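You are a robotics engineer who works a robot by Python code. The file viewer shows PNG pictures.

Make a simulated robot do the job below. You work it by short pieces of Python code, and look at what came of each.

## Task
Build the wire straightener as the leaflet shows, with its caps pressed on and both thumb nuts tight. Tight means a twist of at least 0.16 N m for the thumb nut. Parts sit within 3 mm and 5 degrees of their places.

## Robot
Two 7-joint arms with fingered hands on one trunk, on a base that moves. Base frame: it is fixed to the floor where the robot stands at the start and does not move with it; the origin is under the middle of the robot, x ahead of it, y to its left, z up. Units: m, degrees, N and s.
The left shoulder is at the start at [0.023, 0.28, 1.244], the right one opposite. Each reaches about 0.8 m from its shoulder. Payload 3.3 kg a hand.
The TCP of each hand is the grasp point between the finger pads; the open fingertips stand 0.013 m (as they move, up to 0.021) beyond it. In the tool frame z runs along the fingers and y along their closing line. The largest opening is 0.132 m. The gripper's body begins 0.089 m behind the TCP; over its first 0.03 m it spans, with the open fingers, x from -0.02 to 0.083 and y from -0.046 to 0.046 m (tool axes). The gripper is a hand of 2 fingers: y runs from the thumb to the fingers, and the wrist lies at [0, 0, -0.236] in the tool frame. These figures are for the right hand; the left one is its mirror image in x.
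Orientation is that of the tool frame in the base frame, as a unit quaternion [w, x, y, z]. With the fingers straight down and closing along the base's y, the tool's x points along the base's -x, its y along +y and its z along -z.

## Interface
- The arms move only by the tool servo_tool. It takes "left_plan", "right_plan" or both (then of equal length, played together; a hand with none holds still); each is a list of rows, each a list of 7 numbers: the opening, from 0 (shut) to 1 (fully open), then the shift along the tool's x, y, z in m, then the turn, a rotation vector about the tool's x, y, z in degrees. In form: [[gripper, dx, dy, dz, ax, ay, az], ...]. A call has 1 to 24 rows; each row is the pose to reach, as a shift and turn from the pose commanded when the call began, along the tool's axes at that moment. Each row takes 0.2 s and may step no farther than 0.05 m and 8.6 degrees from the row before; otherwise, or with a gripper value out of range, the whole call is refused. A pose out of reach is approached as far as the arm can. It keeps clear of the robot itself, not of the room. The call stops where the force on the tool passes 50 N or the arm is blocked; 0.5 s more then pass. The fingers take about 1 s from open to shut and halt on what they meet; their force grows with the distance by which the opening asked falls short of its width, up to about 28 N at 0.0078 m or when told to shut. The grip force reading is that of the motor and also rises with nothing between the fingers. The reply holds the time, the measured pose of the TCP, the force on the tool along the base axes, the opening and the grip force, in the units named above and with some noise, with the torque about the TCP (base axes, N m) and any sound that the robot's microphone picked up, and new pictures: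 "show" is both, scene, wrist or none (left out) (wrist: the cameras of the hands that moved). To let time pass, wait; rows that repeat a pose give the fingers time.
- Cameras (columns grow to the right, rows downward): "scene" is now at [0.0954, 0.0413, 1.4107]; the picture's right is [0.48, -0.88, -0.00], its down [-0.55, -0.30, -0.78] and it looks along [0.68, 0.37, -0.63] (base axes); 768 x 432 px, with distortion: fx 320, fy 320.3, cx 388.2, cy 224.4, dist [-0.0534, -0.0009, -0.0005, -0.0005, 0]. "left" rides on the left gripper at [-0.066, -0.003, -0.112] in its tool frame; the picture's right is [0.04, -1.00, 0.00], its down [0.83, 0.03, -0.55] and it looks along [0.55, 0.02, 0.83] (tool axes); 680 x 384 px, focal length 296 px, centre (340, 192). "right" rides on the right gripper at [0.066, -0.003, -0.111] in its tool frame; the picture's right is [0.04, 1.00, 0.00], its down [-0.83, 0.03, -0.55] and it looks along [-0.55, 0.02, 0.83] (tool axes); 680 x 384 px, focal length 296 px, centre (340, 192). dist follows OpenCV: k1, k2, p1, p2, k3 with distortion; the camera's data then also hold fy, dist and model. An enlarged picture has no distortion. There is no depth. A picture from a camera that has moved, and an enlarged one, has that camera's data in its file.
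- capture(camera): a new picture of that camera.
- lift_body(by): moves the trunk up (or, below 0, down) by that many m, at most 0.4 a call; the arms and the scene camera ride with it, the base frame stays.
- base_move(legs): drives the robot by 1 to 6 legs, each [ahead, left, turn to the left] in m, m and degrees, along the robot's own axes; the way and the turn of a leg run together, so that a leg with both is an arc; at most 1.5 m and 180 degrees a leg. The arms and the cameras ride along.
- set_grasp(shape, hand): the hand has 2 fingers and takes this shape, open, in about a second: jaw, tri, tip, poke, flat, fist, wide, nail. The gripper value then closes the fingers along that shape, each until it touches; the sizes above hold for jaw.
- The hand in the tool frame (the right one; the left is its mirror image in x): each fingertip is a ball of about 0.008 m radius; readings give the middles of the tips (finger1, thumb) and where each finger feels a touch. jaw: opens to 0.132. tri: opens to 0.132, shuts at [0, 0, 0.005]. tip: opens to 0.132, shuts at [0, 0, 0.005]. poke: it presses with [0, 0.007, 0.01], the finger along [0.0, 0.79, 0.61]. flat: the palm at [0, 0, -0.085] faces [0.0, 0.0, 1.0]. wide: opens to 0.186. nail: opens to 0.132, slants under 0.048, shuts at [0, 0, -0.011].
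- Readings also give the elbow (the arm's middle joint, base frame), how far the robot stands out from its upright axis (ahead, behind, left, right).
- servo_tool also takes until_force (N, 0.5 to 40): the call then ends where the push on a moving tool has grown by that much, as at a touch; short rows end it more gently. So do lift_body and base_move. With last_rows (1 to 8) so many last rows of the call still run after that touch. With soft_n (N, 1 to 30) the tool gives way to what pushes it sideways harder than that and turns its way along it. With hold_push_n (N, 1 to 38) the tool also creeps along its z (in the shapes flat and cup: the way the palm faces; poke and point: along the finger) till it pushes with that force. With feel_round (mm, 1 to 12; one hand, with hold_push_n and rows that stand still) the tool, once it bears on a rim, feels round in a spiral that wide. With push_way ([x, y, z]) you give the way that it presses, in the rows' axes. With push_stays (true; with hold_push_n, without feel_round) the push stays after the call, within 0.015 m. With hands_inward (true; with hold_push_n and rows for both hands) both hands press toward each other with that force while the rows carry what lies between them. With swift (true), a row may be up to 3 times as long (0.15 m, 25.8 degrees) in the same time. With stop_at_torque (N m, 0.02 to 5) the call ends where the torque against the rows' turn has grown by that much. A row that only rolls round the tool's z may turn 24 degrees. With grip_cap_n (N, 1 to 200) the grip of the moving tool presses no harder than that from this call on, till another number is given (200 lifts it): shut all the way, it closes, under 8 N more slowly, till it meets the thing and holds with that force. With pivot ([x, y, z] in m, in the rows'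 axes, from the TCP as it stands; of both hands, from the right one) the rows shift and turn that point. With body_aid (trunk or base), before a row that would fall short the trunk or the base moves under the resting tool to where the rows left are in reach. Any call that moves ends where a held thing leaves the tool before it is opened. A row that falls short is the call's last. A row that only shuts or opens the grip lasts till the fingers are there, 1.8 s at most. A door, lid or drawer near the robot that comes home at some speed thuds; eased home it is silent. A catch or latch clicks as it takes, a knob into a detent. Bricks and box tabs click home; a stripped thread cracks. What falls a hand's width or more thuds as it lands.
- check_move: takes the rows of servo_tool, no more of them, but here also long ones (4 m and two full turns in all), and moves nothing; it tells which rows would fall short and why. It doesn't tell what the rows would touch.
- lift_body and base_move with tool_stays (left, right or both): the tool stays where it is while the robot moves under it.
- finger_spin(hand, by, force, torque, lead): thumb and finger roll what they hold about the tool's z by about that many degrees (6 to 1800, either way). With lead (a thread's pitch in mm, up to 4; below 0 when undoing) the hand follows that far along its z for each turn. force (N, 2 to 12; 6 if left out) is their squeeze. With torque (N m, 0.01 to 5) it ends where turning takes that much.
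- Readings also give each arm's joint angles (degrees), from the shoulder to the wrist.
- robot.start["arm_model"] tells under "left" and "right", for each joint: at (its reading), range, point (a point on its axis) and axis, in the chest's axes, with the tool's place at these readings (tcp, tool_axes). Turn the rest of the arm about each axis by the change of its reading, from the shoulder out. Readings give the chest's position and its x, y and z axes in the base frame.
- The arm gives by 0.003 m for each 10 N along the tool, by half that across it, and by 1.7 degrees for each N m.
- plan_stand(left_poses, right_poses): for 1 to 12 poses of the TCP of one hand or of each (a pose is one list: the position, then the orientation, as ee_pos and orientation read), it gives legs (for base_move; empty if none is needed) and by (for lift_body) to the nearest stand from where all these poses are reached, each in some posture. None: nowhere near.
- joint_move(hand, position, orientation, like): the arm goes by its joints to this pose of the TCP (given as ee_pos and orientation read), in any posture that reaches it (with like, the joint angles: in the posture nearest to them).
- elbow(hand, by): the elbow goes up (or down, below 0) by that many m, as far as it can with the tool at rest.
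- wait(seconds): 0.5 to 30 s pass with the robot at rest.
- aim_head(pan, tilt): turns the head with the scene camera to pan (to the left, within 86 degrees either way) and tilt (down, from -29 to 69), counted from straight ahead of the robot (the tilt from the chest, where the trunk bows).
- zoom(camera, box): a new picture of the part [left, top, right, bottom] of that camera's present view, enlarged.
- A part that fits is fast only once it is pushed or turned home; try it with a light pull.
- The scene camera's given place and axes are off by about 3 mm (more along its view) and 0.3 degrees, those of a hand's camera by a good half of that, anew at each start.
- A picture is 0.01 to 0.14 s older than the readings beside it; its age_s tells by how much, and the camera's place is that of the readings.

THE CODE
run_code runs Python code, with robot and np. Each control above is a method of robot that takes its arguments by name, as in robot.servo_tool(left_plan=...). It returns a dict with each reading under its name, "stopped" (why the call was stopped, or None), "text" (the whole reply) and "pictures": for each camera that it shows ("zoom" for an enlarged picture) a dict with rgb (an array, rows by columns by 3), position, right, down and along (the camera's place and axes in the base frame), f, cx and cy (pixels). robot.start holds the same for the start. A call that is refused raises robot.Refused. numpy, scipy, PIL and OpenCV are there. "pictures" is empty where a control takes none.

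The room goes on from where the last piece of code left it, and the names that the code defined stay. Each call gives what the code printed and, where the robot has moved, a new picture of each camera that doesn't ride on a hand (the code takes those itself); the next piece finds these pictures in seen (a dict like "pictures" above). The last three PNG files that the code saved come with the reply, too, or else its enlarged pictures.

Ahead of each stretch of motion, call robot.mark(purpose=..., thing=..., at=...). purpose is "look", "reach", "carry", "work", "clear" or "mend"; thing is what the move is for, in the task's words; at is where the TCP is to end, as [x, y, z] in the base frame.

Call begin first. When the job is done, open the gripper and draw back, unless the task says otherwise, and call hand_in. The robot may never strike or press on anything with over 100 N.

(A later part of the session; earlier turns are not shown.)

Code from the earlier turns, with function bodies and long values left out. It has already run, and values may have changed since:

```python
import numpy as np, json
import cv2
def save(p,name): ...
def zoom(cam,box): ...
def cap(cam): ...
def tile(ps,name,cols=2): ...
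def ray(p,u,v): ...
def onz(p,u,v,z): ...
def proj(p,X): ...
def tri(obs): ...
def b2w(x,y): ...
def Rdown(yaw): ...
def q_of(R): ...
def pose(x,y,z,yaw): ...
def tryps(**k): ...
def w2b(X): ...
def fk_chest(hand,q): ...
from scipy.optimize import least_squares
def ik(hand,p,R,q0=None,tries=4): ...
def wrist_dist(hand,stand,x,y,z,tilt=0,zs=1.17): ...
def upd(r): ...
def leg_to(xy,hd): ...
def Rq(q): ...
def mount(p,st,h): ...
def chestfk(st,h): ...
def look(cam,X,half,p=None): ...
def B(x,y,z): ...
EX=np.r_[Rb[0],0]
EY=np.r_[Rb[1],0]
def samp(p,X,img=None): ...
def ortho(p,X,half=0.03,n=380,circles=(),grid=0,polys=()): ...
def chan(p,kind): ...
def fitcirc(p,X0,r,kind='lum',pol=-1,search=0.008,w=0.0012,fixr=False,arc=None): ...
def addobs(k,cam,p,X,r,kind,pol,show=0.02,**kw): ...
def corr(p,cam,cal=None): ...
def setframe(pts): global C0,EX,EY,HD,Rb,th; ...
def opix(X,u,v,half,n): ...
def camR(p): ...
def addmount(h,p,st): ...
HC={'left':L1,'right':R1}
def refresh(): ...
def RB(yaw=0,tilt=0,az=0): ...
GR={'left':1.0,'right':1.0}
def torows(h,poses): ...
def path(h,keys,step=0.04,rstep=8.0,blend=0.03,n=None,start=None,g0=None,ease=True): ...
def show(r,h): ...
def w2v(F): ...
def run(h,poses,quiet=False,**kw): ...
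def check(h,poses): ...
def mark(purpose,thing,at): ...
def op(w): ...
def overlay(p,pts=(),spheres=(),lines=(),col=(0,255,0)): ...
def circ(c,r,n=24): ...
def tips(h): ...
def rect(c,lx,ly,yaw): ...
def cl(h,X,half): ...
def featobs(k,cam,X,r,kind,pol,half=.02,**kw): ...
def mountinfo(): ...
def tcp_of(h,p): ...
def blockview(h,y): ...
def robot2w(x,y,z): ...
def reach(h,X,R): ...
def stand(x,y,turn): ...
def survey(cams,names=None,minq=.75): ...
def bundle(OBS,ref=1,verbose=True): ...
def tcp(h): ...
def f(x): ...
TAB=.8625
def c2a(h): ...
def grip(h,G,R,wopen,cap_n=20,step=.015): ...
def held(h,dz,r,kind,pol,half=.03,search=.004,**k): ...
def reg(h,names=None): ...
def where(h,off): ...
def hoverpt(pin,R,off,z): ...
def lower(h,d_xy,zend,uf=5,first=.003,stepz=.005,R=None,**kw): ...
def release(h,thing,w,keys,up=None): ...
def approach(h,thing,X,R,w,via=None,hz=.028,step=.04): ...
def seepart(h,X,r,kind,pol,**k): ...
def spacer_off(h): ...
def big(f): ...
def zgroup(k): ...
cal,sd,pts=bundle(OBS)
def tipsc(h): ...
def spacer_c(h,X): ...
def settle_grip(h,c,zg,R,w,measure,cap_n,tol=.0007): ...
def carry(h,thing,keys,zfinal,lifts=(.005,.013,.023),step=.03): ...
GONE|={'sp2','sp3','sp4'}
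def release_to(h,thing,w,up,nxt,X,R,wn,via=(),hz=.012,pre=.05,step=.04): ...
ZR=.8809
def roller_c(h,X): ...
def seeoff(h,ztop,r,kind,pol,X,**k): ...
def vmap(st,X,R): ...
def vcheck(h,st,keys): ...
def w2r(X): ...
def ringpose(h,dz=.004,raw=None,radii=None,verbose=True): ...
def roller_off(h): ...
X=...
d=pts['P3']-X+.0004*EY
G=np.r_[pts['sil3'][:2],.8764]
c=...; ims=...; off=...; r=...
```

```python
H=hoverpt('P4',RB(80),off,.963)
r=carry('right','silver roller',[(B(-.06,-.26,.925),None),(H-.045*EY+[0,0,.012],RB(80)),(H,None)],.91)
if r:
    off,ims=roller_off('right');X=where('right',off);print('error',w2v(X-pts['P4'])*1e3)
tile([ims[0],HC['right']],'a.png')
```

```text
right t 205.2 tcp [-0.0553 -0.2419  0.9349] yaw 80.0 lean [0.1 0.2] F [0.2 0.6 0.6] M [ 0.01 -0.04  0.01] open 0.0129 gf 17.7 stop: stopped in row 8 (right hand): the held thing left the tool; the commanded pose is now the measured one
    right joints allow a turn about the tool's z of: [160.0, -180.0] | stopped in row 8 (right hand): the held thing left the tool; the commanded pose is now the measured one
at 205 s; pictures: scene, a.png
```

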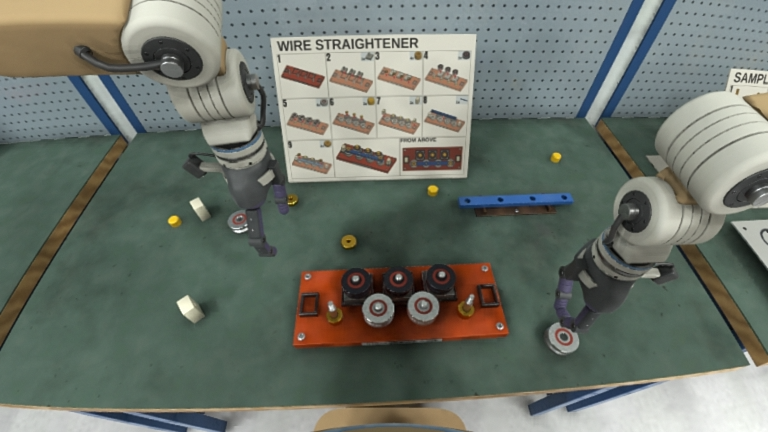

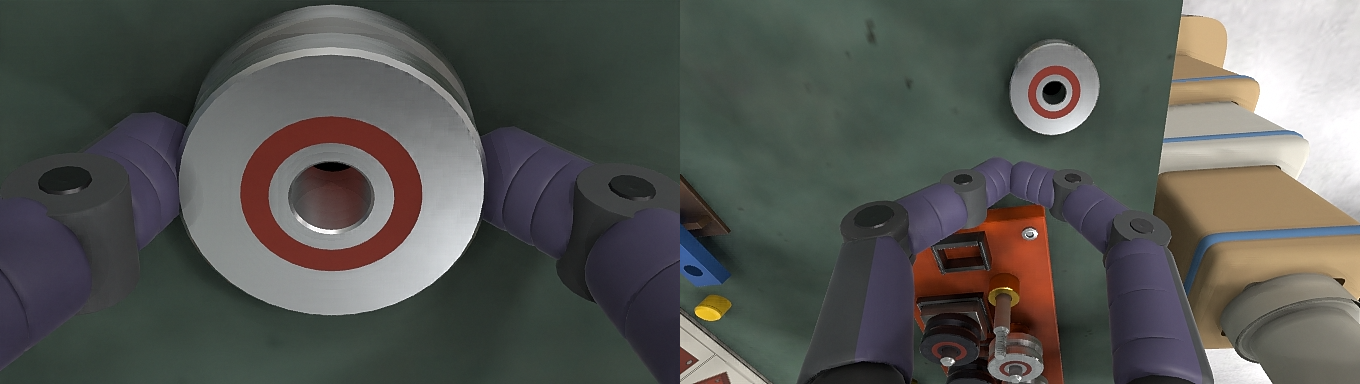

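```python
refresh();GR['right']=0.0
Sx=cap('scene');X=onz(corr(Sx,'scene'),563,337,ZR)
o,c,rr,q,im=featobs('x','scene',X,.0143,'red',-1,half=.03,search=.008);print(w2b(c),rr,q)
G=np.r_[c[:2],.8764];mark('mend','silver roller',G)
T,R=tcp('right')
ps=[(T+(G-T)*[.3,.3,0]+[0,0,-.003],RB(80),op(.035)),(T+(G-T)*[.7,.7,0]+[0,0,-.008],RB(80),op(.06)),(np.r_[G[:2],.92],RB(80),op(.068)),(np.r_[G[:2],.91],RB(80),op(.068)),(np.r_[G[:2],.898],RB(80),op(.068)),(G+[0,0,.012],RB(80),op(.068))]
c_=check('right',ps)
if 'every row' in c_['text']:
    r=run('right',ps);c=roller_c('right',G)
    r=settle_grip('right',c,.8764,RB(80),.06,roller_c,9);print(r['right_fingertips'])
    off,ims=roller_off('right')
    T,R=tcp('right');r=run('right',[(T+[0,0,d],R,0) for d in(.003,.007,.012)]);print(r['right_fingertips'])
    off,ims2=roller_off('right');tile([ims[0],ims2[0]],'a.png')
```

```text
[-0.0798 -0.2624  0.8809] 0.014299732190432327 1.0
6 rows: every row is in reach
right fingertips at the last pose, as now bent (base frame): [[0.61, 0.08, 0.884], [0.623, 0.089, 0.884]]
right t 207.2 tcp [-0.0801 -0.2632  0.8876] yaw 80.1 lean [-0.  -0.4] F [1.1 0.5 0.1] M [-0.04 -0.05  0.03] open 0.0666 gf 0.1 stop: None
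    right joints allow a turn about the tool's z of: [160.0, -170.0]
part from TCP (tool axes, mm) [-1.2 -1.1  6.7] r 14.29 q 1.0
part from TCP (tool axes, mm) [-0.4 -0.3 -4.2] r 14.29 q 1.0
right t 209.2 tcp [-0.0799 -0.2619  0.8768] yaw 79.9 lean [0.1 0.1] F [ 0.6  0.  -0.5] M [ 0.01  0.03 -0.05] open 0.0446 gf 8.8 stop: None
    left_mean force: [0.11, 0.01, -0.16] | right_mean force: [0.09, -0.04, 0.26] | right_touch: [[0.0001, 0.0248, 0.0052], [-0.0004, -0.0245, 0.0047]] | right joints allow a turn about the tool's z of: [170.0, -170.0]
[[0.0001, 0.0302, 0.0054], [-0.0002, -0.0306, 0.0048]]
ring at [-0.7 -0.2 -3.9] tilt [ 0.1 -0.1] edge -0.03 rms 0.019 raw radii [14.4, 10.0]
right t 210.2 tcp [-0.08   -0.262   0.8889] yaw 80.0 lean [0.  0.2] F [ 0.2 -1.1 -2.9] M [-0.01 -0.02 -0.05] open 0.0444 gf 8.9 stop: None
    right_touch: [[0.0015, 0.0249, 0.0047], [-0.0008, -0.0253, 0.0043]] | right joints allow a turn about the tool's z of: [160.0, -170.0]
[[0.0001, 0.0302, 0.0054], [-0.0002, -0.0306, 0.0048]]
ring at [-0.7 -0.2 -3.5] tilt [0.3 0.1] edge -0.03 rms 0.018 raw radii [14.35, 9.95]
at 210 s; pictures: scene, a.png
```

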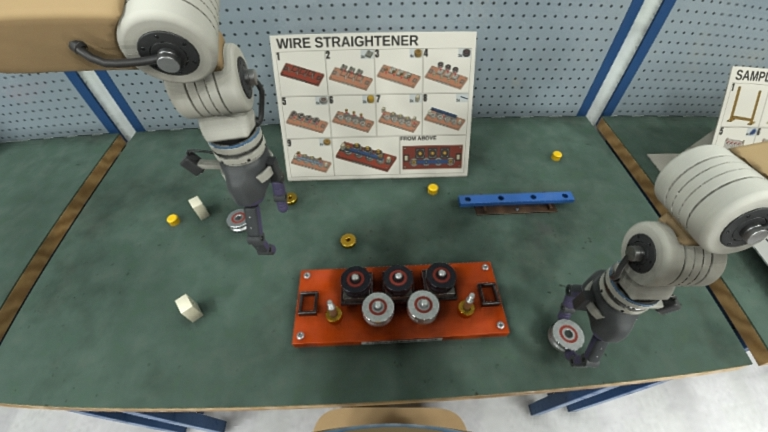

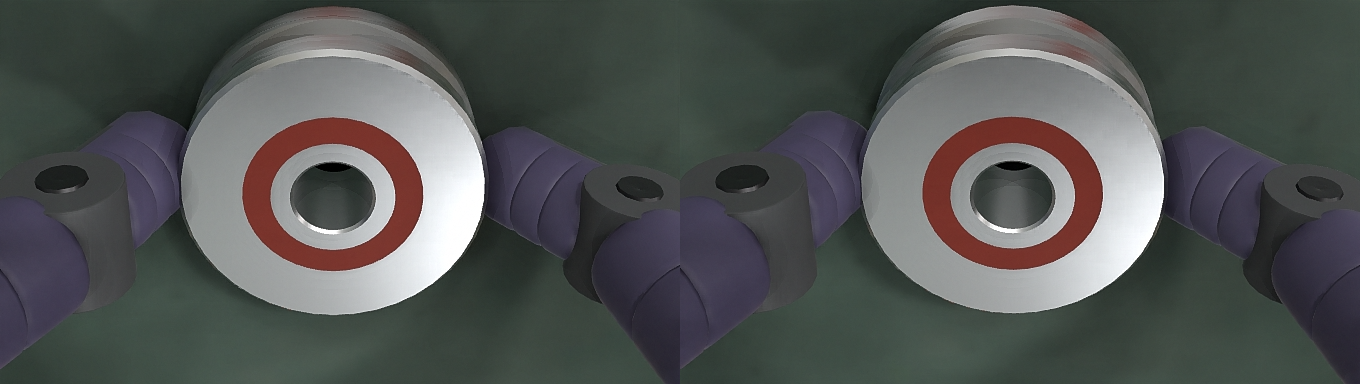

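```python
H=hoverpt('P4',RB(80),off,.963);mark('carry','silver roller',np.r_[H[:2],.91])
T,R=tcp('right')
ps=[(T+[0,0,.005],R,0)]+path('right',[(B(-.06,-.235,.92),None,0),(H-.045*EY+[0,0,.011],RB(80),0),(H,None,0)],step=.016,start=(T+[0,0,.005],R))
c_=check('right',ps)
if 'every row' in c_['text']:
    r=run('right',ps)
    if not r['stopped']:
        off,ims=roller_off('right');X=where('right',off);print('error',w2v(X-pts['P4'])*1e3)
tile([ims[0],HC['right']],'a.png')
```

```text
14 rows: every row is in reach
right fingertips at the last pose, as now bent (base frame): [[0.52, 0.214, 0.957], [0.57, 0.249, 0.957]]
right t 213.5 tcp [-0.0276 -0.1076  0.963 ] yaw 79.9 lean [-0.   0.1] F [-0.6 -0.1 -1.9] M [ 0.01 -0.03 -0.03] open 0.0445 gf 9.4 stop: None
    right_touch: [[0.0006, 0.0246, 0.0046], [-0.0007, -0.0257, 0.0049]] | right joints allow a turn about the tool's z of: [150.0, -200.0]
ring at [-0.7 -0.2 -3.3] tilt [0.5 0. ] edge -0.04 rms 0.018 raw radii [14.28, 9.92]
reg [-0.3  0.6 -0.4] [('P1', [-0.3, -0.5]), ('P2', [-0.3, 0.3]), ('Q1', [-0.4, -0.5]), ('sBL', [-0.3, -0.1]), ('sBR', [-0.8, 0.5]), ('sFL', [-0.1, -0.1]), ('sFR', [-0.4, 0.6])]
error [-0.9089  0.0854 24.7247]
at 213 s; pictures: scene, a.png
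```

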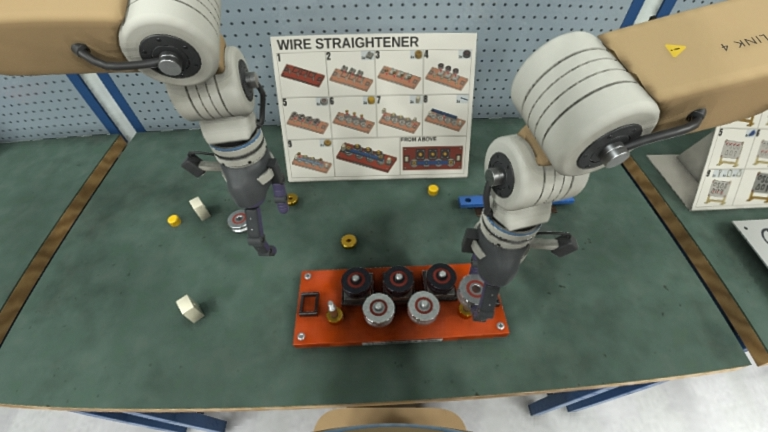

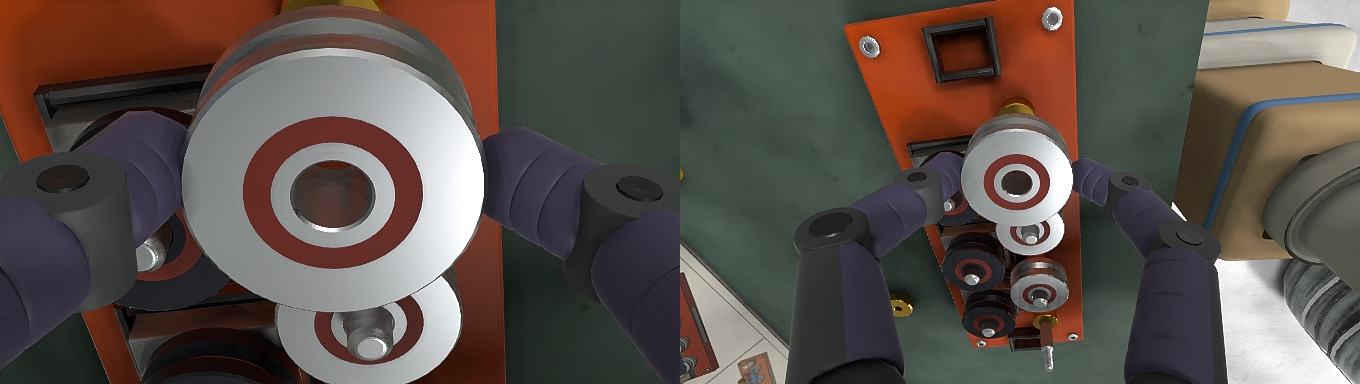

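```python
r=lower('right',pts['P4']-X,.909,uf=7)
a=cl('right',tcp('right')[0],.04)
if tcp('right')[0][2]<.9135:
    r=release('right','silver roller',.058,[(B(.07,-.24,.99),RB(75),op(.045))],up=.972)
    G=np.r_[pts['sil1'][:2],.8764]
    r=approach('left','silver roller',G,RB(95),.068,hz=.012)
    if r:
        c=roller_c('left',G)
        r=settle_grip('left',c,.8764,RB(95),.06,roller_c,9)
        off,ims=roller_off('left');GONE.add('sil1')
        mark('carry','silver roller',np.r_[pts['P1'][:2],.91])
        T,R=tcp('left');r=run('left',[(T+[0,0,d],R,0) for d in(.003,.007,.012)])
        off,ims2=roller_off('left');tile([a,ims2[0]],'a.png')
```

```text
right t 216.8 tcp [-0.0255 -0.1075  0.9115] yaw 80.0 lean [-0.1  0.1] F [-2.  -1.4 -0.9] M [ 0.01 -0.01  0.03] open 0.0445 gf 8.9 stop: stopped in row 12 (right hand): the force on the tool changed by as much as was asked; the commanded pose now lies on the row's line, as far along as the tool got
    right_touch: [[0.0006, 0.0247, 0.0052], [-0.002, -0.024, 0.0048]] | right joints allow a turn about the tool's z of: [150.0, -200.0] | stopped in row 12 (right hand): the force on the tool changed by as much as was asked; the commanded pose now lies on the row's line, as far along as the tool got
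right t 219.6 tcp [ 0.0702 -0.2412  0.9902] yaw 75.2 lean [0.1 0.1] F [ 0.  -0.6  1.2] M [-0.04 -0.01  0.03] open 0.0436 gf 0.0 stop: None
    right joints allow a turn about the tool's z of: [180.0, -170.0]
left t 221.9 tcp [0.1972 0.3173 0.8883] yaw 95.0 lean [ 0.1 -0.3] F [ 0.5 -0.6 -0.1] M [-0.03 -0.   -0.01] open 0.0662 gf 0.1 stop: None
    left joints allow a turn about the tool's z of: [140.0, -230.0]
part from TCP (tool axes, mm) [-2.2  0.4  7.4] r 14.29 q 1.0
part from TCP (tool axes, mm) [-0.6 -0.9 -4.2] r 14.34 q 1.0
left t 224.4 tcp [0.1955 0.3188 0.8765] yaw 94.9 lean [0.1 0.2] F [ 0.  -1.1  0. ] M [ 0.04 -0.01 -0.02] open 0.0444 gf 9.0 stop: None
    left_mean force: [0.16, 0.59, 0.32] | left_touch: [[0.0004, 0.0243, 0.0051], [-0.0002, -0.0249, 0.004]] | right_mean force: [-0.03, 0.24, -0.07] | left joints allow a turn about the tool's z of: [140.0, -240.0]
ring at [-0.9 -0.7 -4.8] tilt [0.2 0.1] edge -0.07 rms 0.024 raw radii [14.49, 10.13]
left t 225.4 tcp [0.1952 0.3194 0.8887] yaw 94.9 lean [0.1 0.2] F [ 0.1 -0.4 -1.6] M [0.01 0.01 0.04] open 0.0435 gf 9.3 stop: None
    left_touch: [[0.0012, 0.0237, 0.0045], [-0.0006, -0.0251, 0.0047]] | left joints allow a turn about the tool's z of: [140.0, -230.0]
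ring at [-1.  -0.6 -4.3] tilt [1.2 0.4] edge -0.07 rms 0.023 raw radii [14.5, 10.12]
at 225 s; pictures: scene, a.png
```

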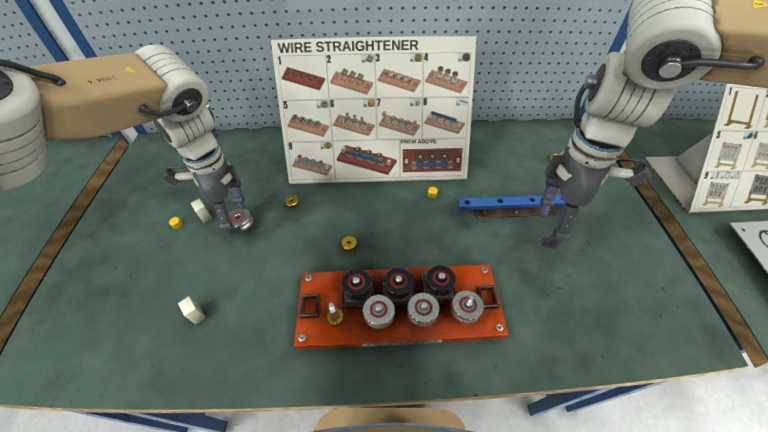

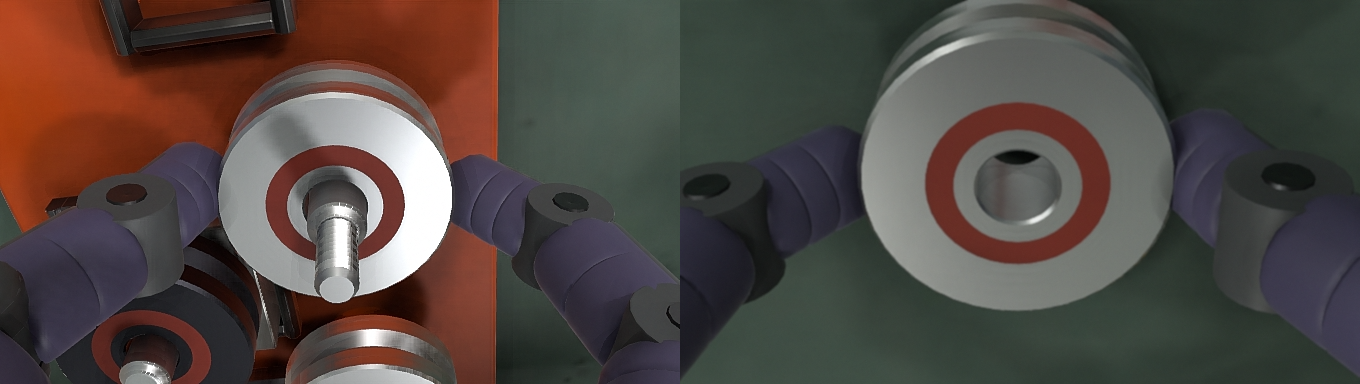

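```python
H=hoverpt('P1',RB(100),off,.964)
T,R=tcp('left')
ps=[(T+[0,0,.005],R,0)]+path('left',[(B(.17,.295,.92),None,0),(H+.03*EY+.03*EX+[0,0,.011],RB(100),0),(H,None,0)],step=.022,start=(T+[0,0,.005],R))
c_=check('left',ps)
if 'every row' in c_['text']:
    r=run('left',ps)
    if not r['stopped']:
        off,tl,raw=ringpose('left');X=where('left',off);print('error',w2v(X-pts['P1'])*1e3)
        tile([raw,HC['left']],'a.png')
```

```text
17 rows: every row is in reach
left fingertips at the last pose, as now bent (base frame): [[0.377, 0.361, 0.96], [0.412, 0.41, 0.96]]
left t 229.8 tcp [-0.0246  0.1058  0.9648] yaw 100.0 lean [-0.3 -0.1] F [-0.4  0.1 -2.8] M [-0.    0.03 -0.02] open 0.0436 gf 9.0 stop: None
    left_touch: [[-0.0002, 0.0239, 0.0052], [-0.0013, -0.0248, 0.0051]] | left joints allow a turn about the tool's z of: [210.0, -140.0]
ring at [-1.  -0.5 -3.8] tilt [2.4 0.4] edge -0.09 rms 0.024 raw radii [14.51, 10.17]
reg [0.9 0.6 0.1] [('P4', [0.9, 0.1]), ('Q2', [1.1, 0.3]), ('Q3', [1.1, 0.9]), ('sBL', [0.9, 0.6]), ('sBR', [1.1, 0.1])]
error [ 0.6764 -1.4414 26.7223]
at 230 s; pictures: scene, a.png
```

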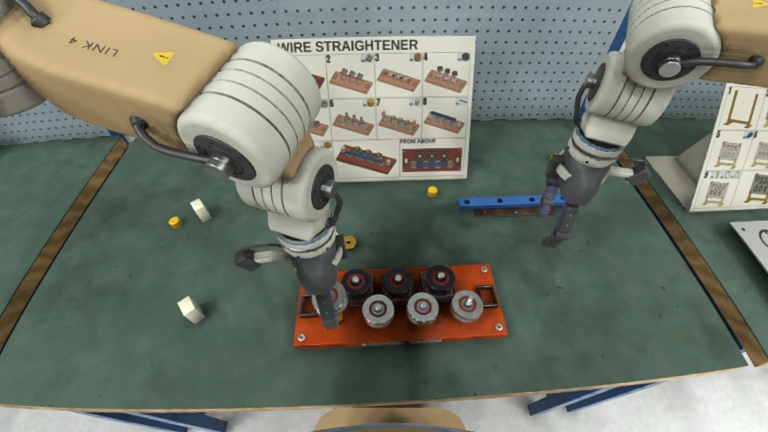

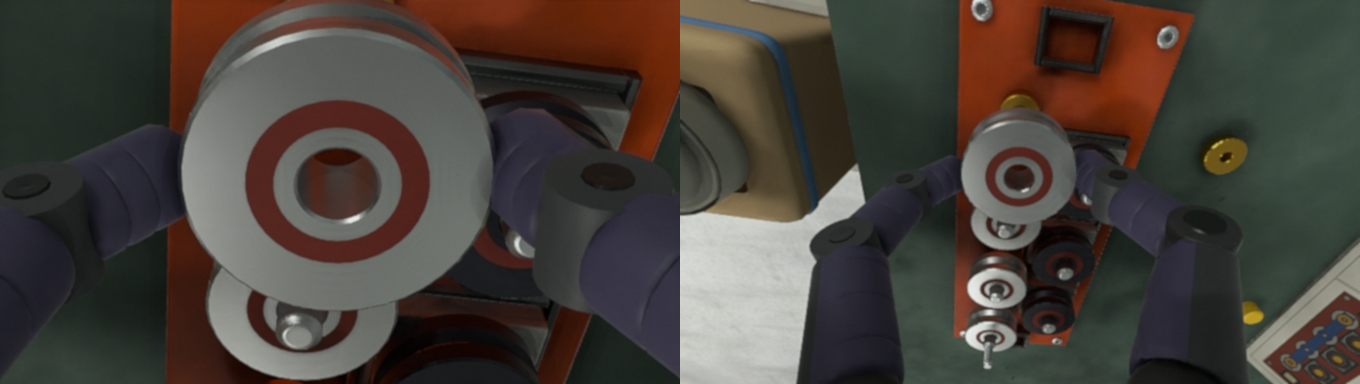

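```python
R=tcp('left')[1];Xm=X+R.apply([tl[0]*.009,tl[1]*.009,0])
r=lower('left',pts['P1']-Xm,.909,uf=7)
tile([cl('left',tcp('left')[0],.04),cl('scene',tcp('left')[0],.05)],'a.png');x=ringpose('left')
```

```text
left t 232.5 tcp [-0.0264  0.108   0.9109] yaw 100.0 lean [-0.3 -0.1] F [ 0.2 -0.9  2.2] M [-0.03 -0.06 -0.02] open 0.0436 gf 9.0 stop: None
    left_touch: [[0.0006, 0.0238, 0.0053], [0.0, -0.0234, 0.0049]] | left joints allow a turn about the tool's z of: [210.0, -140.0]
ring at [-0.6 -0.3 -4.4] tilt [-0.  -0.3] edge -0.1 rms 0.107 raw radii [14.41, 10.11]
at 233 s; pictures: scene, a.png
```

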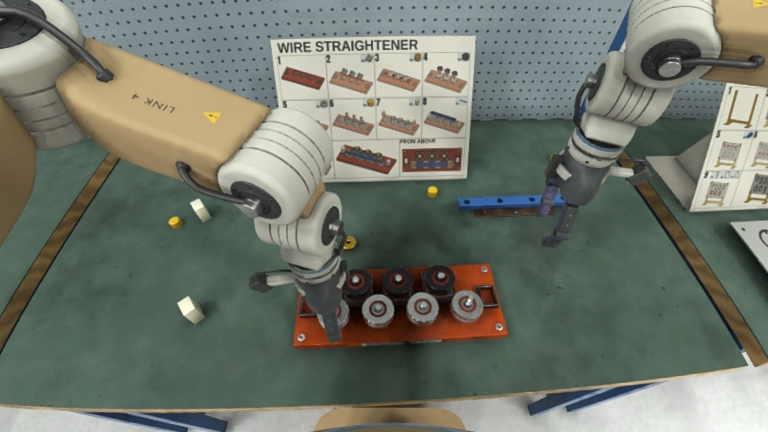

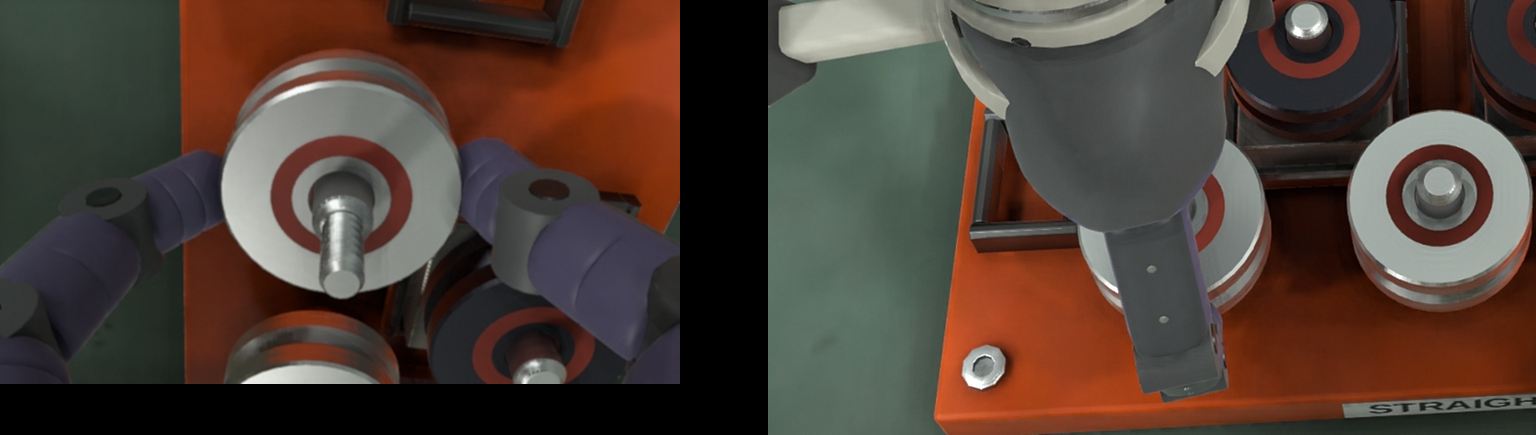

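```python
def capfit(cam,X0,show=True):
    """fit the cap's silhouette: a cylinder standing on z0 with a chamfered top"""
    raw=look(cam,X0,.025,HC[cam] if cam!='scene' else None);return raw
raw=capfit('scene',B(.2045,.465,.872));p=corr(raw,'scene')
a=p['rgb'].astype(np.float32);mask=((a[...,0]-a[...,2])/(a.sum(2)+30)>.18).astype(np.uint8)
def silfit(p,mask,X0,z0,dims,free=(0,1),verbose=True):
    n,lab,st,cen=cv2.connectedComponentsWithStats(mask);uv=proj(p,X0)[0]
    k=1+np.argmin(np.hypot(*(cen[1:]-uv).T)+1e4*(st[1:,4]<300));m=(lab==k).astype(np.uint8)
    cn=max(cv2.findContours(m,cv2.RETR_EXTERNAL,cv2.CHAIN_APPROX_NONE)[0],key=len)[:,0].astype(float)+.5
    an=np.linspace(0,2*np.pi,60,endpoint=False);D=np.cos(an)[:,None]*EX+np.sin(an)[:,None]*EY
    x0=np.r_[X0[:2],z0,dims]
    def model(x):
        c=np.r_[x[:2],x[2]];R_,H,ch=x[3:6]
        return np.vstack([c+R_*D,c+[0,0,H-ch]+R_*D,c+[0,0,H]+(R_-ch)*D])
    def f(y):
        x=x0.copy();x[list(free)]=y;P=proj(p,model(x));hull=P[cv2.convexHull(P.astype(np.float32),returnPoints=False)[:,0]]
        e=np.roll(hull,-1,0)-hull;nn=np.c_[e[:,1],-e[:,0]];nn/=np.linalg.norm(nn,axis=1)[:,None]+1e-9
        nn*=np.sign(((hull-hull.mean(0))*nn).sum(1))[:,None]
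        return (cn@nn.T-(hull*nn).sum(1)).max(1)+.5
    s=least_squares(f,x0[list(free)],x_scale=1e-3,loss='cauchy',f_scale=1.5,diff_step=1e-5);x=x0.copy();x[list(free)]=s.x
    if verbose: print('sil',w2b(x[:3]),(x[3:]*1e3).round(2),'med',np.median(np.abs(s.fun)).round(2))
    return x,model(x)
x,M=silfit(p,mask,B(.2045,.465,.872),TAB,[.0108,.016,.002],free=(0,1,3,4,5))
tile([overlay(p,pts=M[::2])],'a.png');CAP1=x
```

```text
sil [0.2068 0.467  0.8625] [11.   15.92  2.72] med 0.25
at 233 s; pictures: a.png
```

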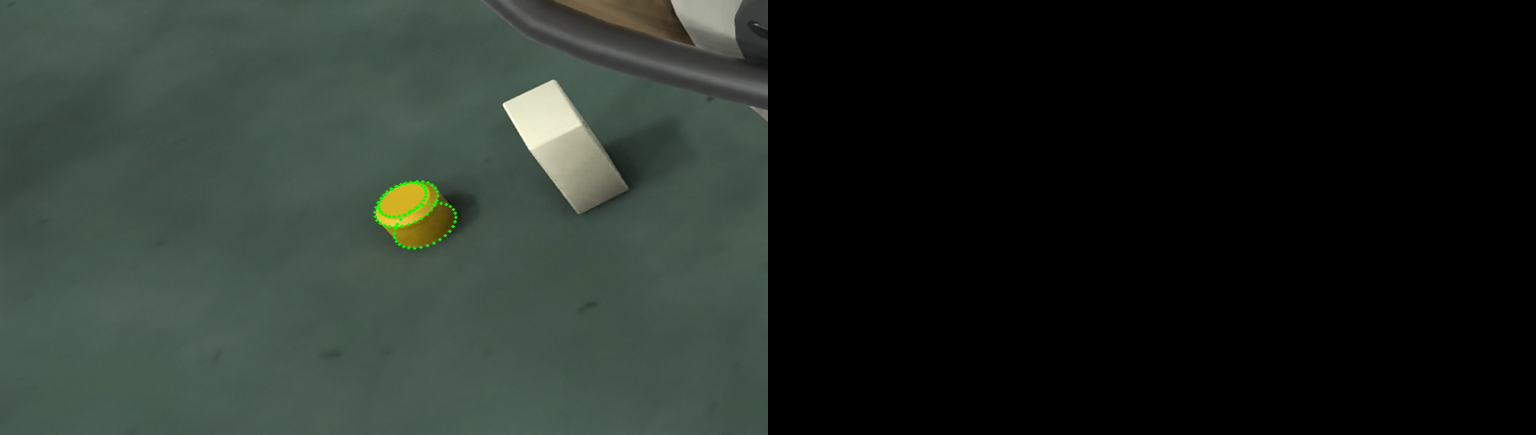

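```python
ZC=.8785
G=np.r_[CAP1[:2],.8767]
r=release_to('left','silver roller',.058,.972,'cap',G,RB(100),.042,via=[(B(.10,.32,.965),None,op(.045))],pre=.05)
def ymask(p):
    a=p['rgb'].astype(np.float32);return ((a[...,0]-a[...,2])/(a.sum(2)+30)>.18).astype(np.uint8)
def cap_c(h,X):
    s=c2a(h);raw=look(h,np.r_[X[:2],.872]-s,.028,HC[h]);p=corr(raw,h);p['position']=p['position']+s
    x,M=silfit(p,ymask(p),np.r_[X[:2],.872],TAB,[.011,.016,.002],free=(0,1,3));c=np.r_[x[:2],ZC]
    T,R=tcp(h);print('cap from TCP',(R.inv().apply(c-T)*1e3).round(1));global LAST;LAST=overlay(p,pts=M[::3]);return c
if r:
    c=cap_c('left',G);c2,im=seeoff('left',ZC,.009,'lum',0,c);tile([LAST,im],'a.png')
```

```text
left t 239.0 tcp [0.2069 0.467  0.8878] yaw 100.4 lean [-0.2  0.2] F [-0.4  0.2 -0.4] M [ 0.01 -0.01 -0.02] open 0.0433 gf 0.0 stop: None
    left joints allow a turn about the tool's z of: [120.0, -230.0]
sil [0.2082 0.4706 0.8625] [10.62 16.    2.  ] med 0.46
cap from TCP [-3.2 -2.   9.3]
part from TCP (tool axes, mm) [-3.3 -1.6  9.3] r 9.4 q 0.49
at 239 s; pictures: scene, a.png
```

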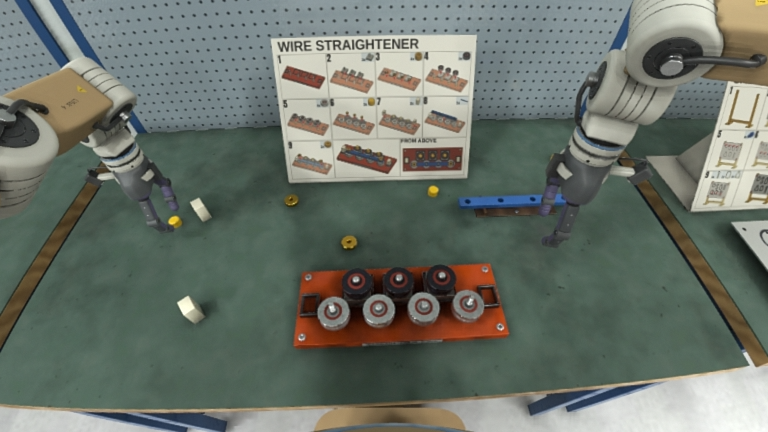

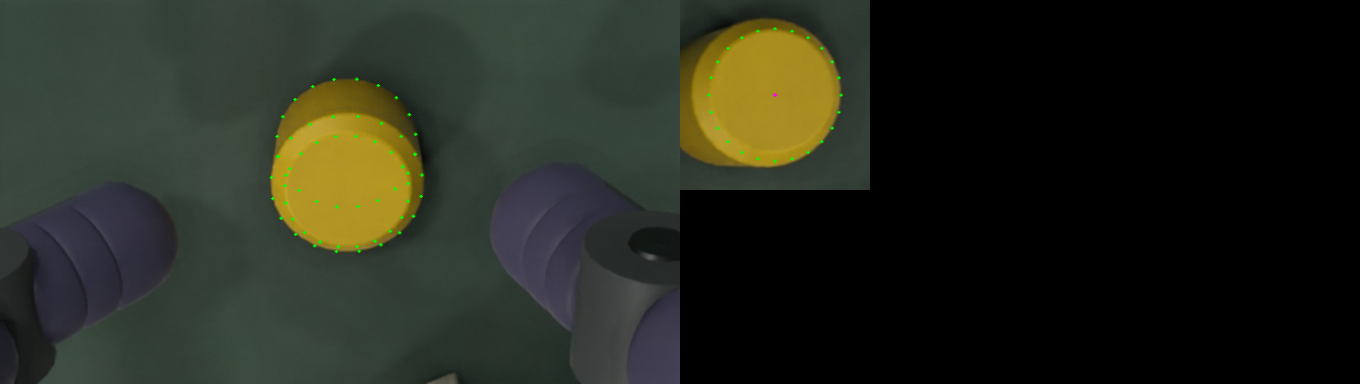

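```python
TAB=.860;ZC=.876
raw=look('scene',B(.2068,.467,.87),.025);p=corr(raw,'scene');x,M=silfit(p,ymask(p),B(.208,.468,.87),TAB,[.011,.016,.002],free=(0,1,3,4))
def cap_c(h,X):
    s=c2a(h);raw=look(h,np.r_[X[:2],.87]-s,.028,HC[h]);p=corr(raw,h);p['position']=p['position']+s
    x,M=silfit(p,ymask(p),np.r_[X[:2],.87],TAB,[.011,.016,.002],free=(0,1,3,4));c=np.r_[x[:2],ZC]
    T,R=tcp(h);print('cap from TCP',(R.inv().apply(c-T)*1e3).round(1));global LAST;LAST=overlay(p,pts=M[::3]);return c
c=cap_c('left',G)
r=settle_grip('left',c,.8747,RB(100),.034,cap_c,6);print(r['left_fingertips'])
T0=tcp('left')[0];mark('carry','cap',np.r_[pts['Q1'][:2],.93])
def cap_off(h,dzb):
    """cap bottom lies dzb below the TCP; gives the bottom's middle in tool axes"""
    T,R=tcp_of(h,HC[h]);raw=look(h,T-[0,0,.004],.025,HC[h]);p=corr(raw,h)
    x,M=silfit(p,ymask(p),T-[0,0,.004],T[2]-dzb,[.011,.016,.002],free=(0,1,3),verbose=False)
    off=R.inv().apply(x[:3]-T);print('cap bottom at',(off*1e3).round(1),'r',round(x[3]*1e3,2));return off,overlay(p,pts=M[::3])
DZB=T0[2]-TAB;off,im1=cap_off('left',DZB)
T,R=tcp('left');r=run('left',[(T+[0,0,d],R,0) for d in(.003,.008,.014)])
off,im2=cap_off('left',DZB);tile([im1,im2],'a.png')
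```

```text
sil [0.2087 0.4687 0.86  ] [10.88 15.7   2.  ] med 0.32
sil [0.2084 0.4692 0.86  ] [11.   15.31  2.  ] med 0.31
cap from TCP [-1.8 -2.  11.8]
sil [0.208  0.4685 0.86  ] [11.06 15.48  2.  ] med 0.39
cap from TCP [1.  0.  0.2]
trim [1. 0. 0.] -1.5
left t 241.4 tcp [0.2094 0.468  0.8748] yaw 99.8 lean [0.2 0.1] F [-0.1  0.8 -0.5] M [0.04 0.02 0.02] open 0.0172 gf 6.2 stop: None
    left_touch: [[0.0001, 0.0102, 0.0042], [-0.0001, -0.0112, 0.0023]] | left joints allow a turn about the tool's z of: [120.0, -230.0]
[[-0.0001, 0.0162, 0.0051], [0.0004, -0.0168, 0.0042]]
cap bottom at [ 0.3 -0.2 14.8] r 11.0
left t 242.4 tcp [0.209  0.4689 0.8894] yaw 99.8 lean [0.3 0.1] F [-0.1  0.8  0.3] M [0.03 0.   0.01] open 0.0162 gf 5.9 stop: None
    left_touch: [[0.0002, 0.01, 0.0035], [0.0003, -0.0104, 0.0045]] | left joints allow a turn about the tool's z of: [120.0, -230.0]
cap bottom at [ 0.2 -0.1 14.8] r 10.94
at 242 s; pictures: scene, a.png
```

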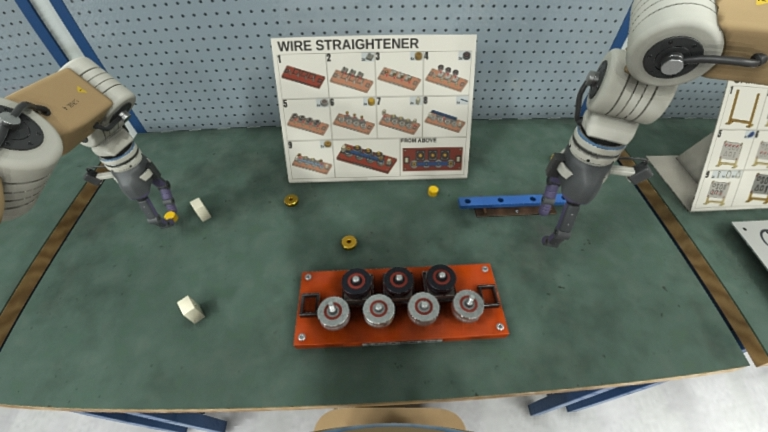

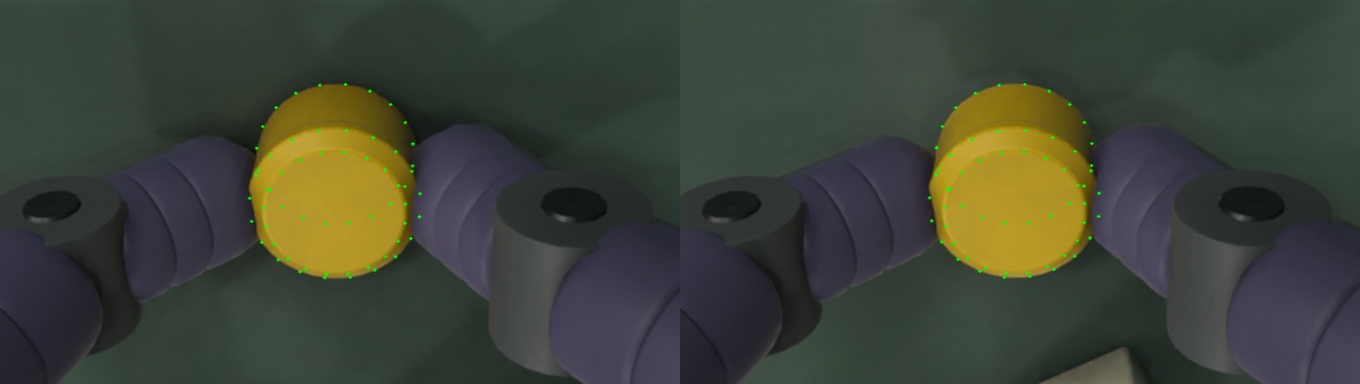

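```python
def updQ(names=('Q1','Q2','Q3')):
    base=[];
    for k in('sBL','sBR','sFL','sFR'):
        o,c_,rr,q,im=featobs(k,'scene',pts[k],.0058,'red',1,search=.002)
        if q>.85: base.append(c_-pts[k])
    b=np.mean(base,0) if base else np.zeros(3)
    for k in names:
        o,c_,rr,q,im=featobs(k,'scene',pts[k],.004,'lum',0,search=.002,w=.0008)
        print(k,(w2v(c_-b-pts[k])*1e3).round(1),round(rr*1e3,2),round(q,2),end='; ')
        if q>.6 and abs(rr-.004)<.0003: pts[k]=c_-b
    print('base',(w2v(b)*1e3).round(1))
updQ()
H=hoverpt('Q1',RB(90),off,.946)
T,R=tcp('left')
ps=path('left',[(B(.19,.45,.93),None,0),(B(.10,.13,.96),RB(90),0),(H+.025*EX+[0,0,.012],None,0),(H,None,0)],step=.028)
c_=check('left',ps)
if 'every row' in c_['text']:
    r=run('left',ps)
    if not r['stopped']:
        off,im=cap_off('left',DZB);X=where('left',off);print('error',w2v(X-pts['Q1'])*1e3)
        tile([im,HC['left']],'a.png')
```

```text
Q1 [ 0.3 -0.2  0. ] 3.86 0.75; Q2 [ 0.1 -0.   0. ] 4.07 0.75; Q3 [-0.   0.6  0. ] 4.19 0.81; base [-0.   0.1  0. ]
19 rows: every row is in reach
left fingertips at the last pose, as now bent (base frame): [[0.441, 0.383, 0.941], [0.465, 0.407, 0.941]]
left t 247.5 tcp [0.0228 0.0722 0.9469] yaw 89.9 lean [-0.2 -0.2] F [-0.1 -0.3 -1.1] M [-0.02 -0.02  0.  ] open 0.0162 gf 6.4 stop: None
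    left_touch: [[-0.0002, 0.0099, 0.0044], [0.0, -0.0108, 0.0038]] | left joints allow a turn about the tool's z of: [190.0, -160.0]
cap bottom at [ 3.5  0.3 14.9] r 11.45
reg [-0.1  1.1 -0.1] [('P1', [-0.1, 1.1]), ('P4', [0.1, 1.1]), ('sBR', [0.1, 1.2])]
error [-2.2934 -3.2505  6.5332]
at 247 s; pictures: scene, a.png
```

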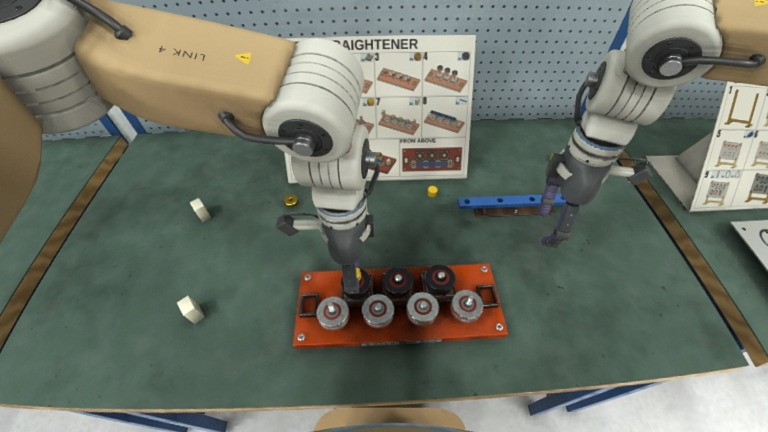

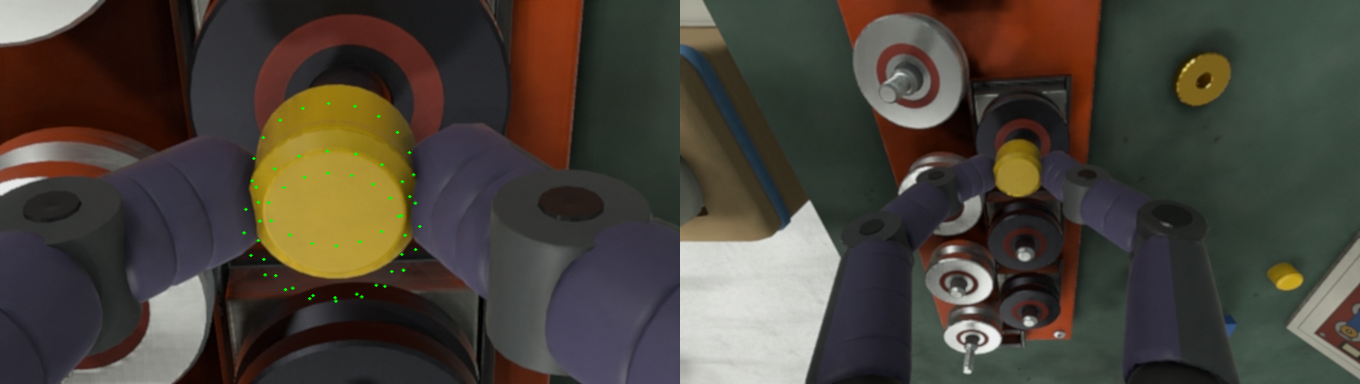

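```python
def ymask(p):
    a=p['rgb'].astype(np.float32);return (((a[...,1]-a[...,2])/(a.sum(2)+30)>.15)&(a[...,1]>.58*a[...,0])&(a[...,0]>a[...,1])).astype(np.uint8)
off,im=cap_off('left',DZB);X=where('left',off);print('error',w2v(X-pts['Q1'])*1e3)
p=cl('left',pts['Q1'],.025);s=reg('left')
tile([im,overlay(p,pts=circ(np.r_[pts['Q1'][:2],.9148]+s,.01445,36)+circ(pts['Q1']+s-[0,0,.002],.006))],'a.png')
```

```text
cap bottom at [ 0.4 -0.3 14.8] r 11.05
reg [-0.1  1.1 -0.1] [('P1', [-0.1, 1.1]), ('P4', [0.1, 1.1]), ('sBR', [0.1, 1.2])]
error [-1.6908 -0.0582  6.5335]
reg [-0.1  1.1 -0.1] [('P1', [-0.1, 1.1]), ('P4', [0.1, 1.1]), ('sBR', [0.1, 1.2])]
at 247 s; pictures: a.png
```

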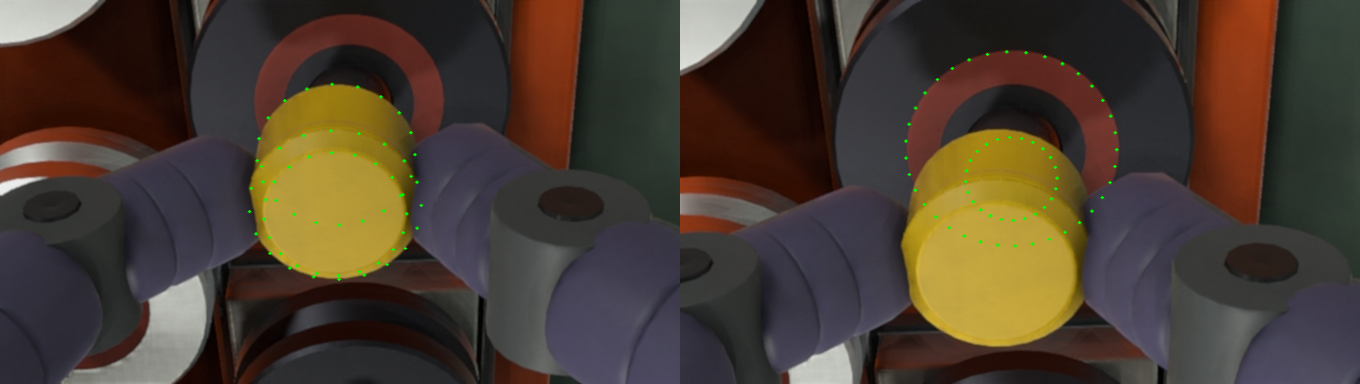

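```python
r=lower('left',pts['Q1']-X,.928,uf=4,first=.002,stepz=.003)
off,im=cap_off('left',DZB);tile([im,cl('scene',pts['Q1'],.03)],'a.png')
```

```text
left t 249.3 tcp [0.025  0.072  0.9336] yaw 89.8 lean [ 0.1 -0.2] F [-1.4  0.4  0.2] M [ 0.01 -0.01  0.02] open 0.0162 gf 5.5 stop: stopped in row 7 (left hand): the force on the tool changed by as much as was asked; the commanded pose now lies on the row's line, as far along as the tool got
    left_touch: [[-0.0005, 0.0103, 0.0047], [-0.0001, -0.0109, 0.0026]] | left joints allow a turn about the tool's z of: [190.0, -160.0] | stopped in row 7 (left hand): the force on the tool changed by as much as was asked; the commanded pose now lies on the row's line, as far along as the tool got
cap bottom at [ 0.4 -0.1 14.8] r 11.06
at 249 s; pictures: scene, a.png
```

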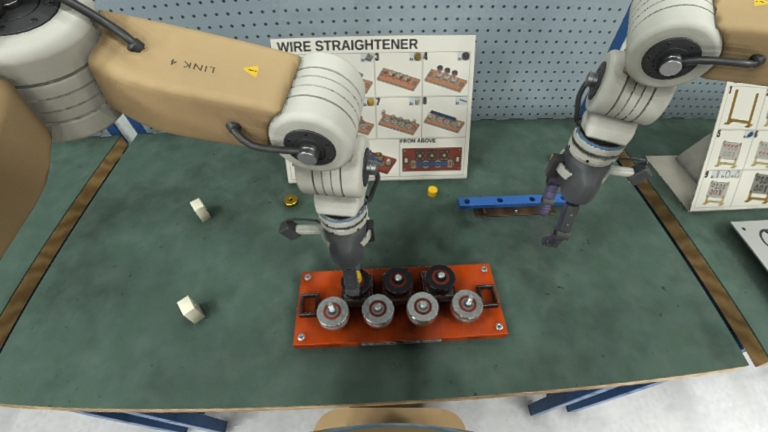

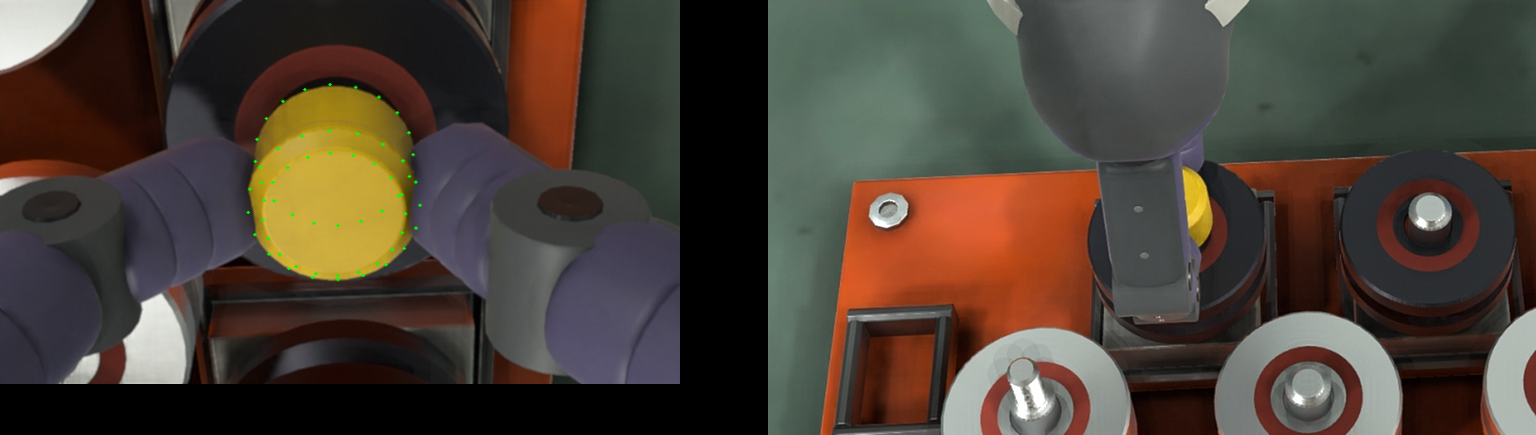

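```python
T,R=tcp('left');mark('work','cap',T-[0,0,.004])
T1=T-.0003*EX
r=run('left',[(T1-[0,0,d],R,0) for d in(0,.0015,.003,.0045,.006,.0075,.0085)],grip_cap_n=16,until_force=20)
print(r['left_fingertips'])
Tn=tcp('left')[0];off,im=cap_off('left',DZB)
p=cl('scene',pts['Q1'],.03)
tile([im,overlay(p,pts=circ(np.r_[pts['Q1'][:2],.9148],.011,36)+circ(np.r_[pts['Q1'][:2],.9148+.0135],.011,36))],'a.png')
```

```text
left t 250.9 tcp [0.0246 0.0712 0.9283] yaw 89.9 lean [ 0.1 -0.2] F [-1.4  0.1  3.1] M [ 0.01  0.04 -0.01] open 0.0164 gf 16.2 stop: None
    left_touch: [[-0.0003, 0.0116, 0.0057], [0.0002, -0.0097, 0.0034]] | left joints allow a turn about the tool's z of: [190.0, -170.0]
[[-0.001, 0.0156, 0.0055], [0.0, -0.0151, 0.0043]]
cap bottom at [ 1.   0.1 14.8] r 11.09
at 251 s; pictures: scene, a.png
```

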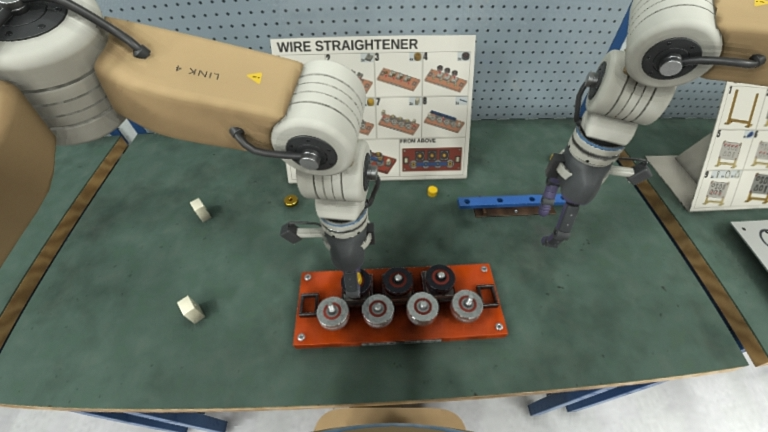

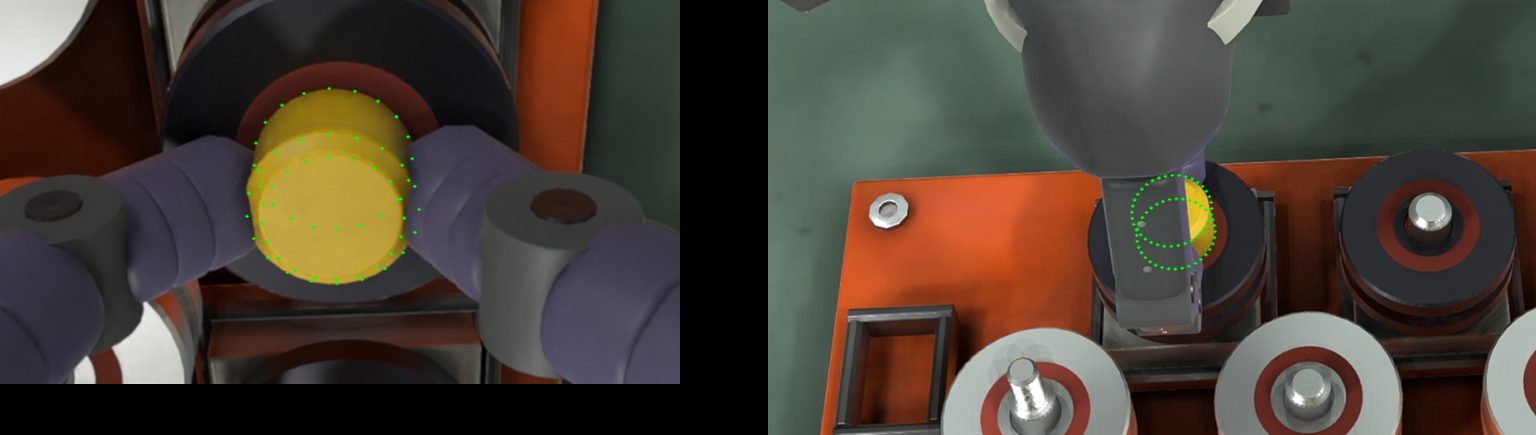

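```python
T,R=tcp('left')
r=run('left',[(T-[0,0,d],R,0) for d in(.0015,.003,.004,.004,.004)])
print(r['left_fingertips'])
off,im=cap_off('left',DZB)
p=cl('scene',pts['Q1'],.03)
tile([im,overlay(p,pts=circ(np.r_[pts['Q1'][:2],.9148],.011,36)+circ(np.r_[pts['Q1'][:2],.9148+.0135],.011,36))],'a.png')
```

```text
left t 252.0 tcp [0.0247 0.0712 0.928 ] yaw 89.9 lean [ 0.1 -0.2] F [-2.  -0.9 14.6] M [0.06 0.07 0.02] open 0.017 gf 16.0 stop: None
    left_mean force: [-1.13, -1.01, 14.61] | left_touch: [[0.0, 0.0121, 0.0084], [0.0002, -0.0119, 0.006]] | right_mean force: [-0.04, 0.19, -0.04] | left joints allow a turn about the tool's z of: [190.0, -170.0] | heard: snap
[[-0.001, 0.0156, 0.0055], [0.0, -0.0151, 0.0043]]
cap bottom at [ 1.   0.1 14.8] r 11.09
at 252 s; pictures: scene, a.png
```

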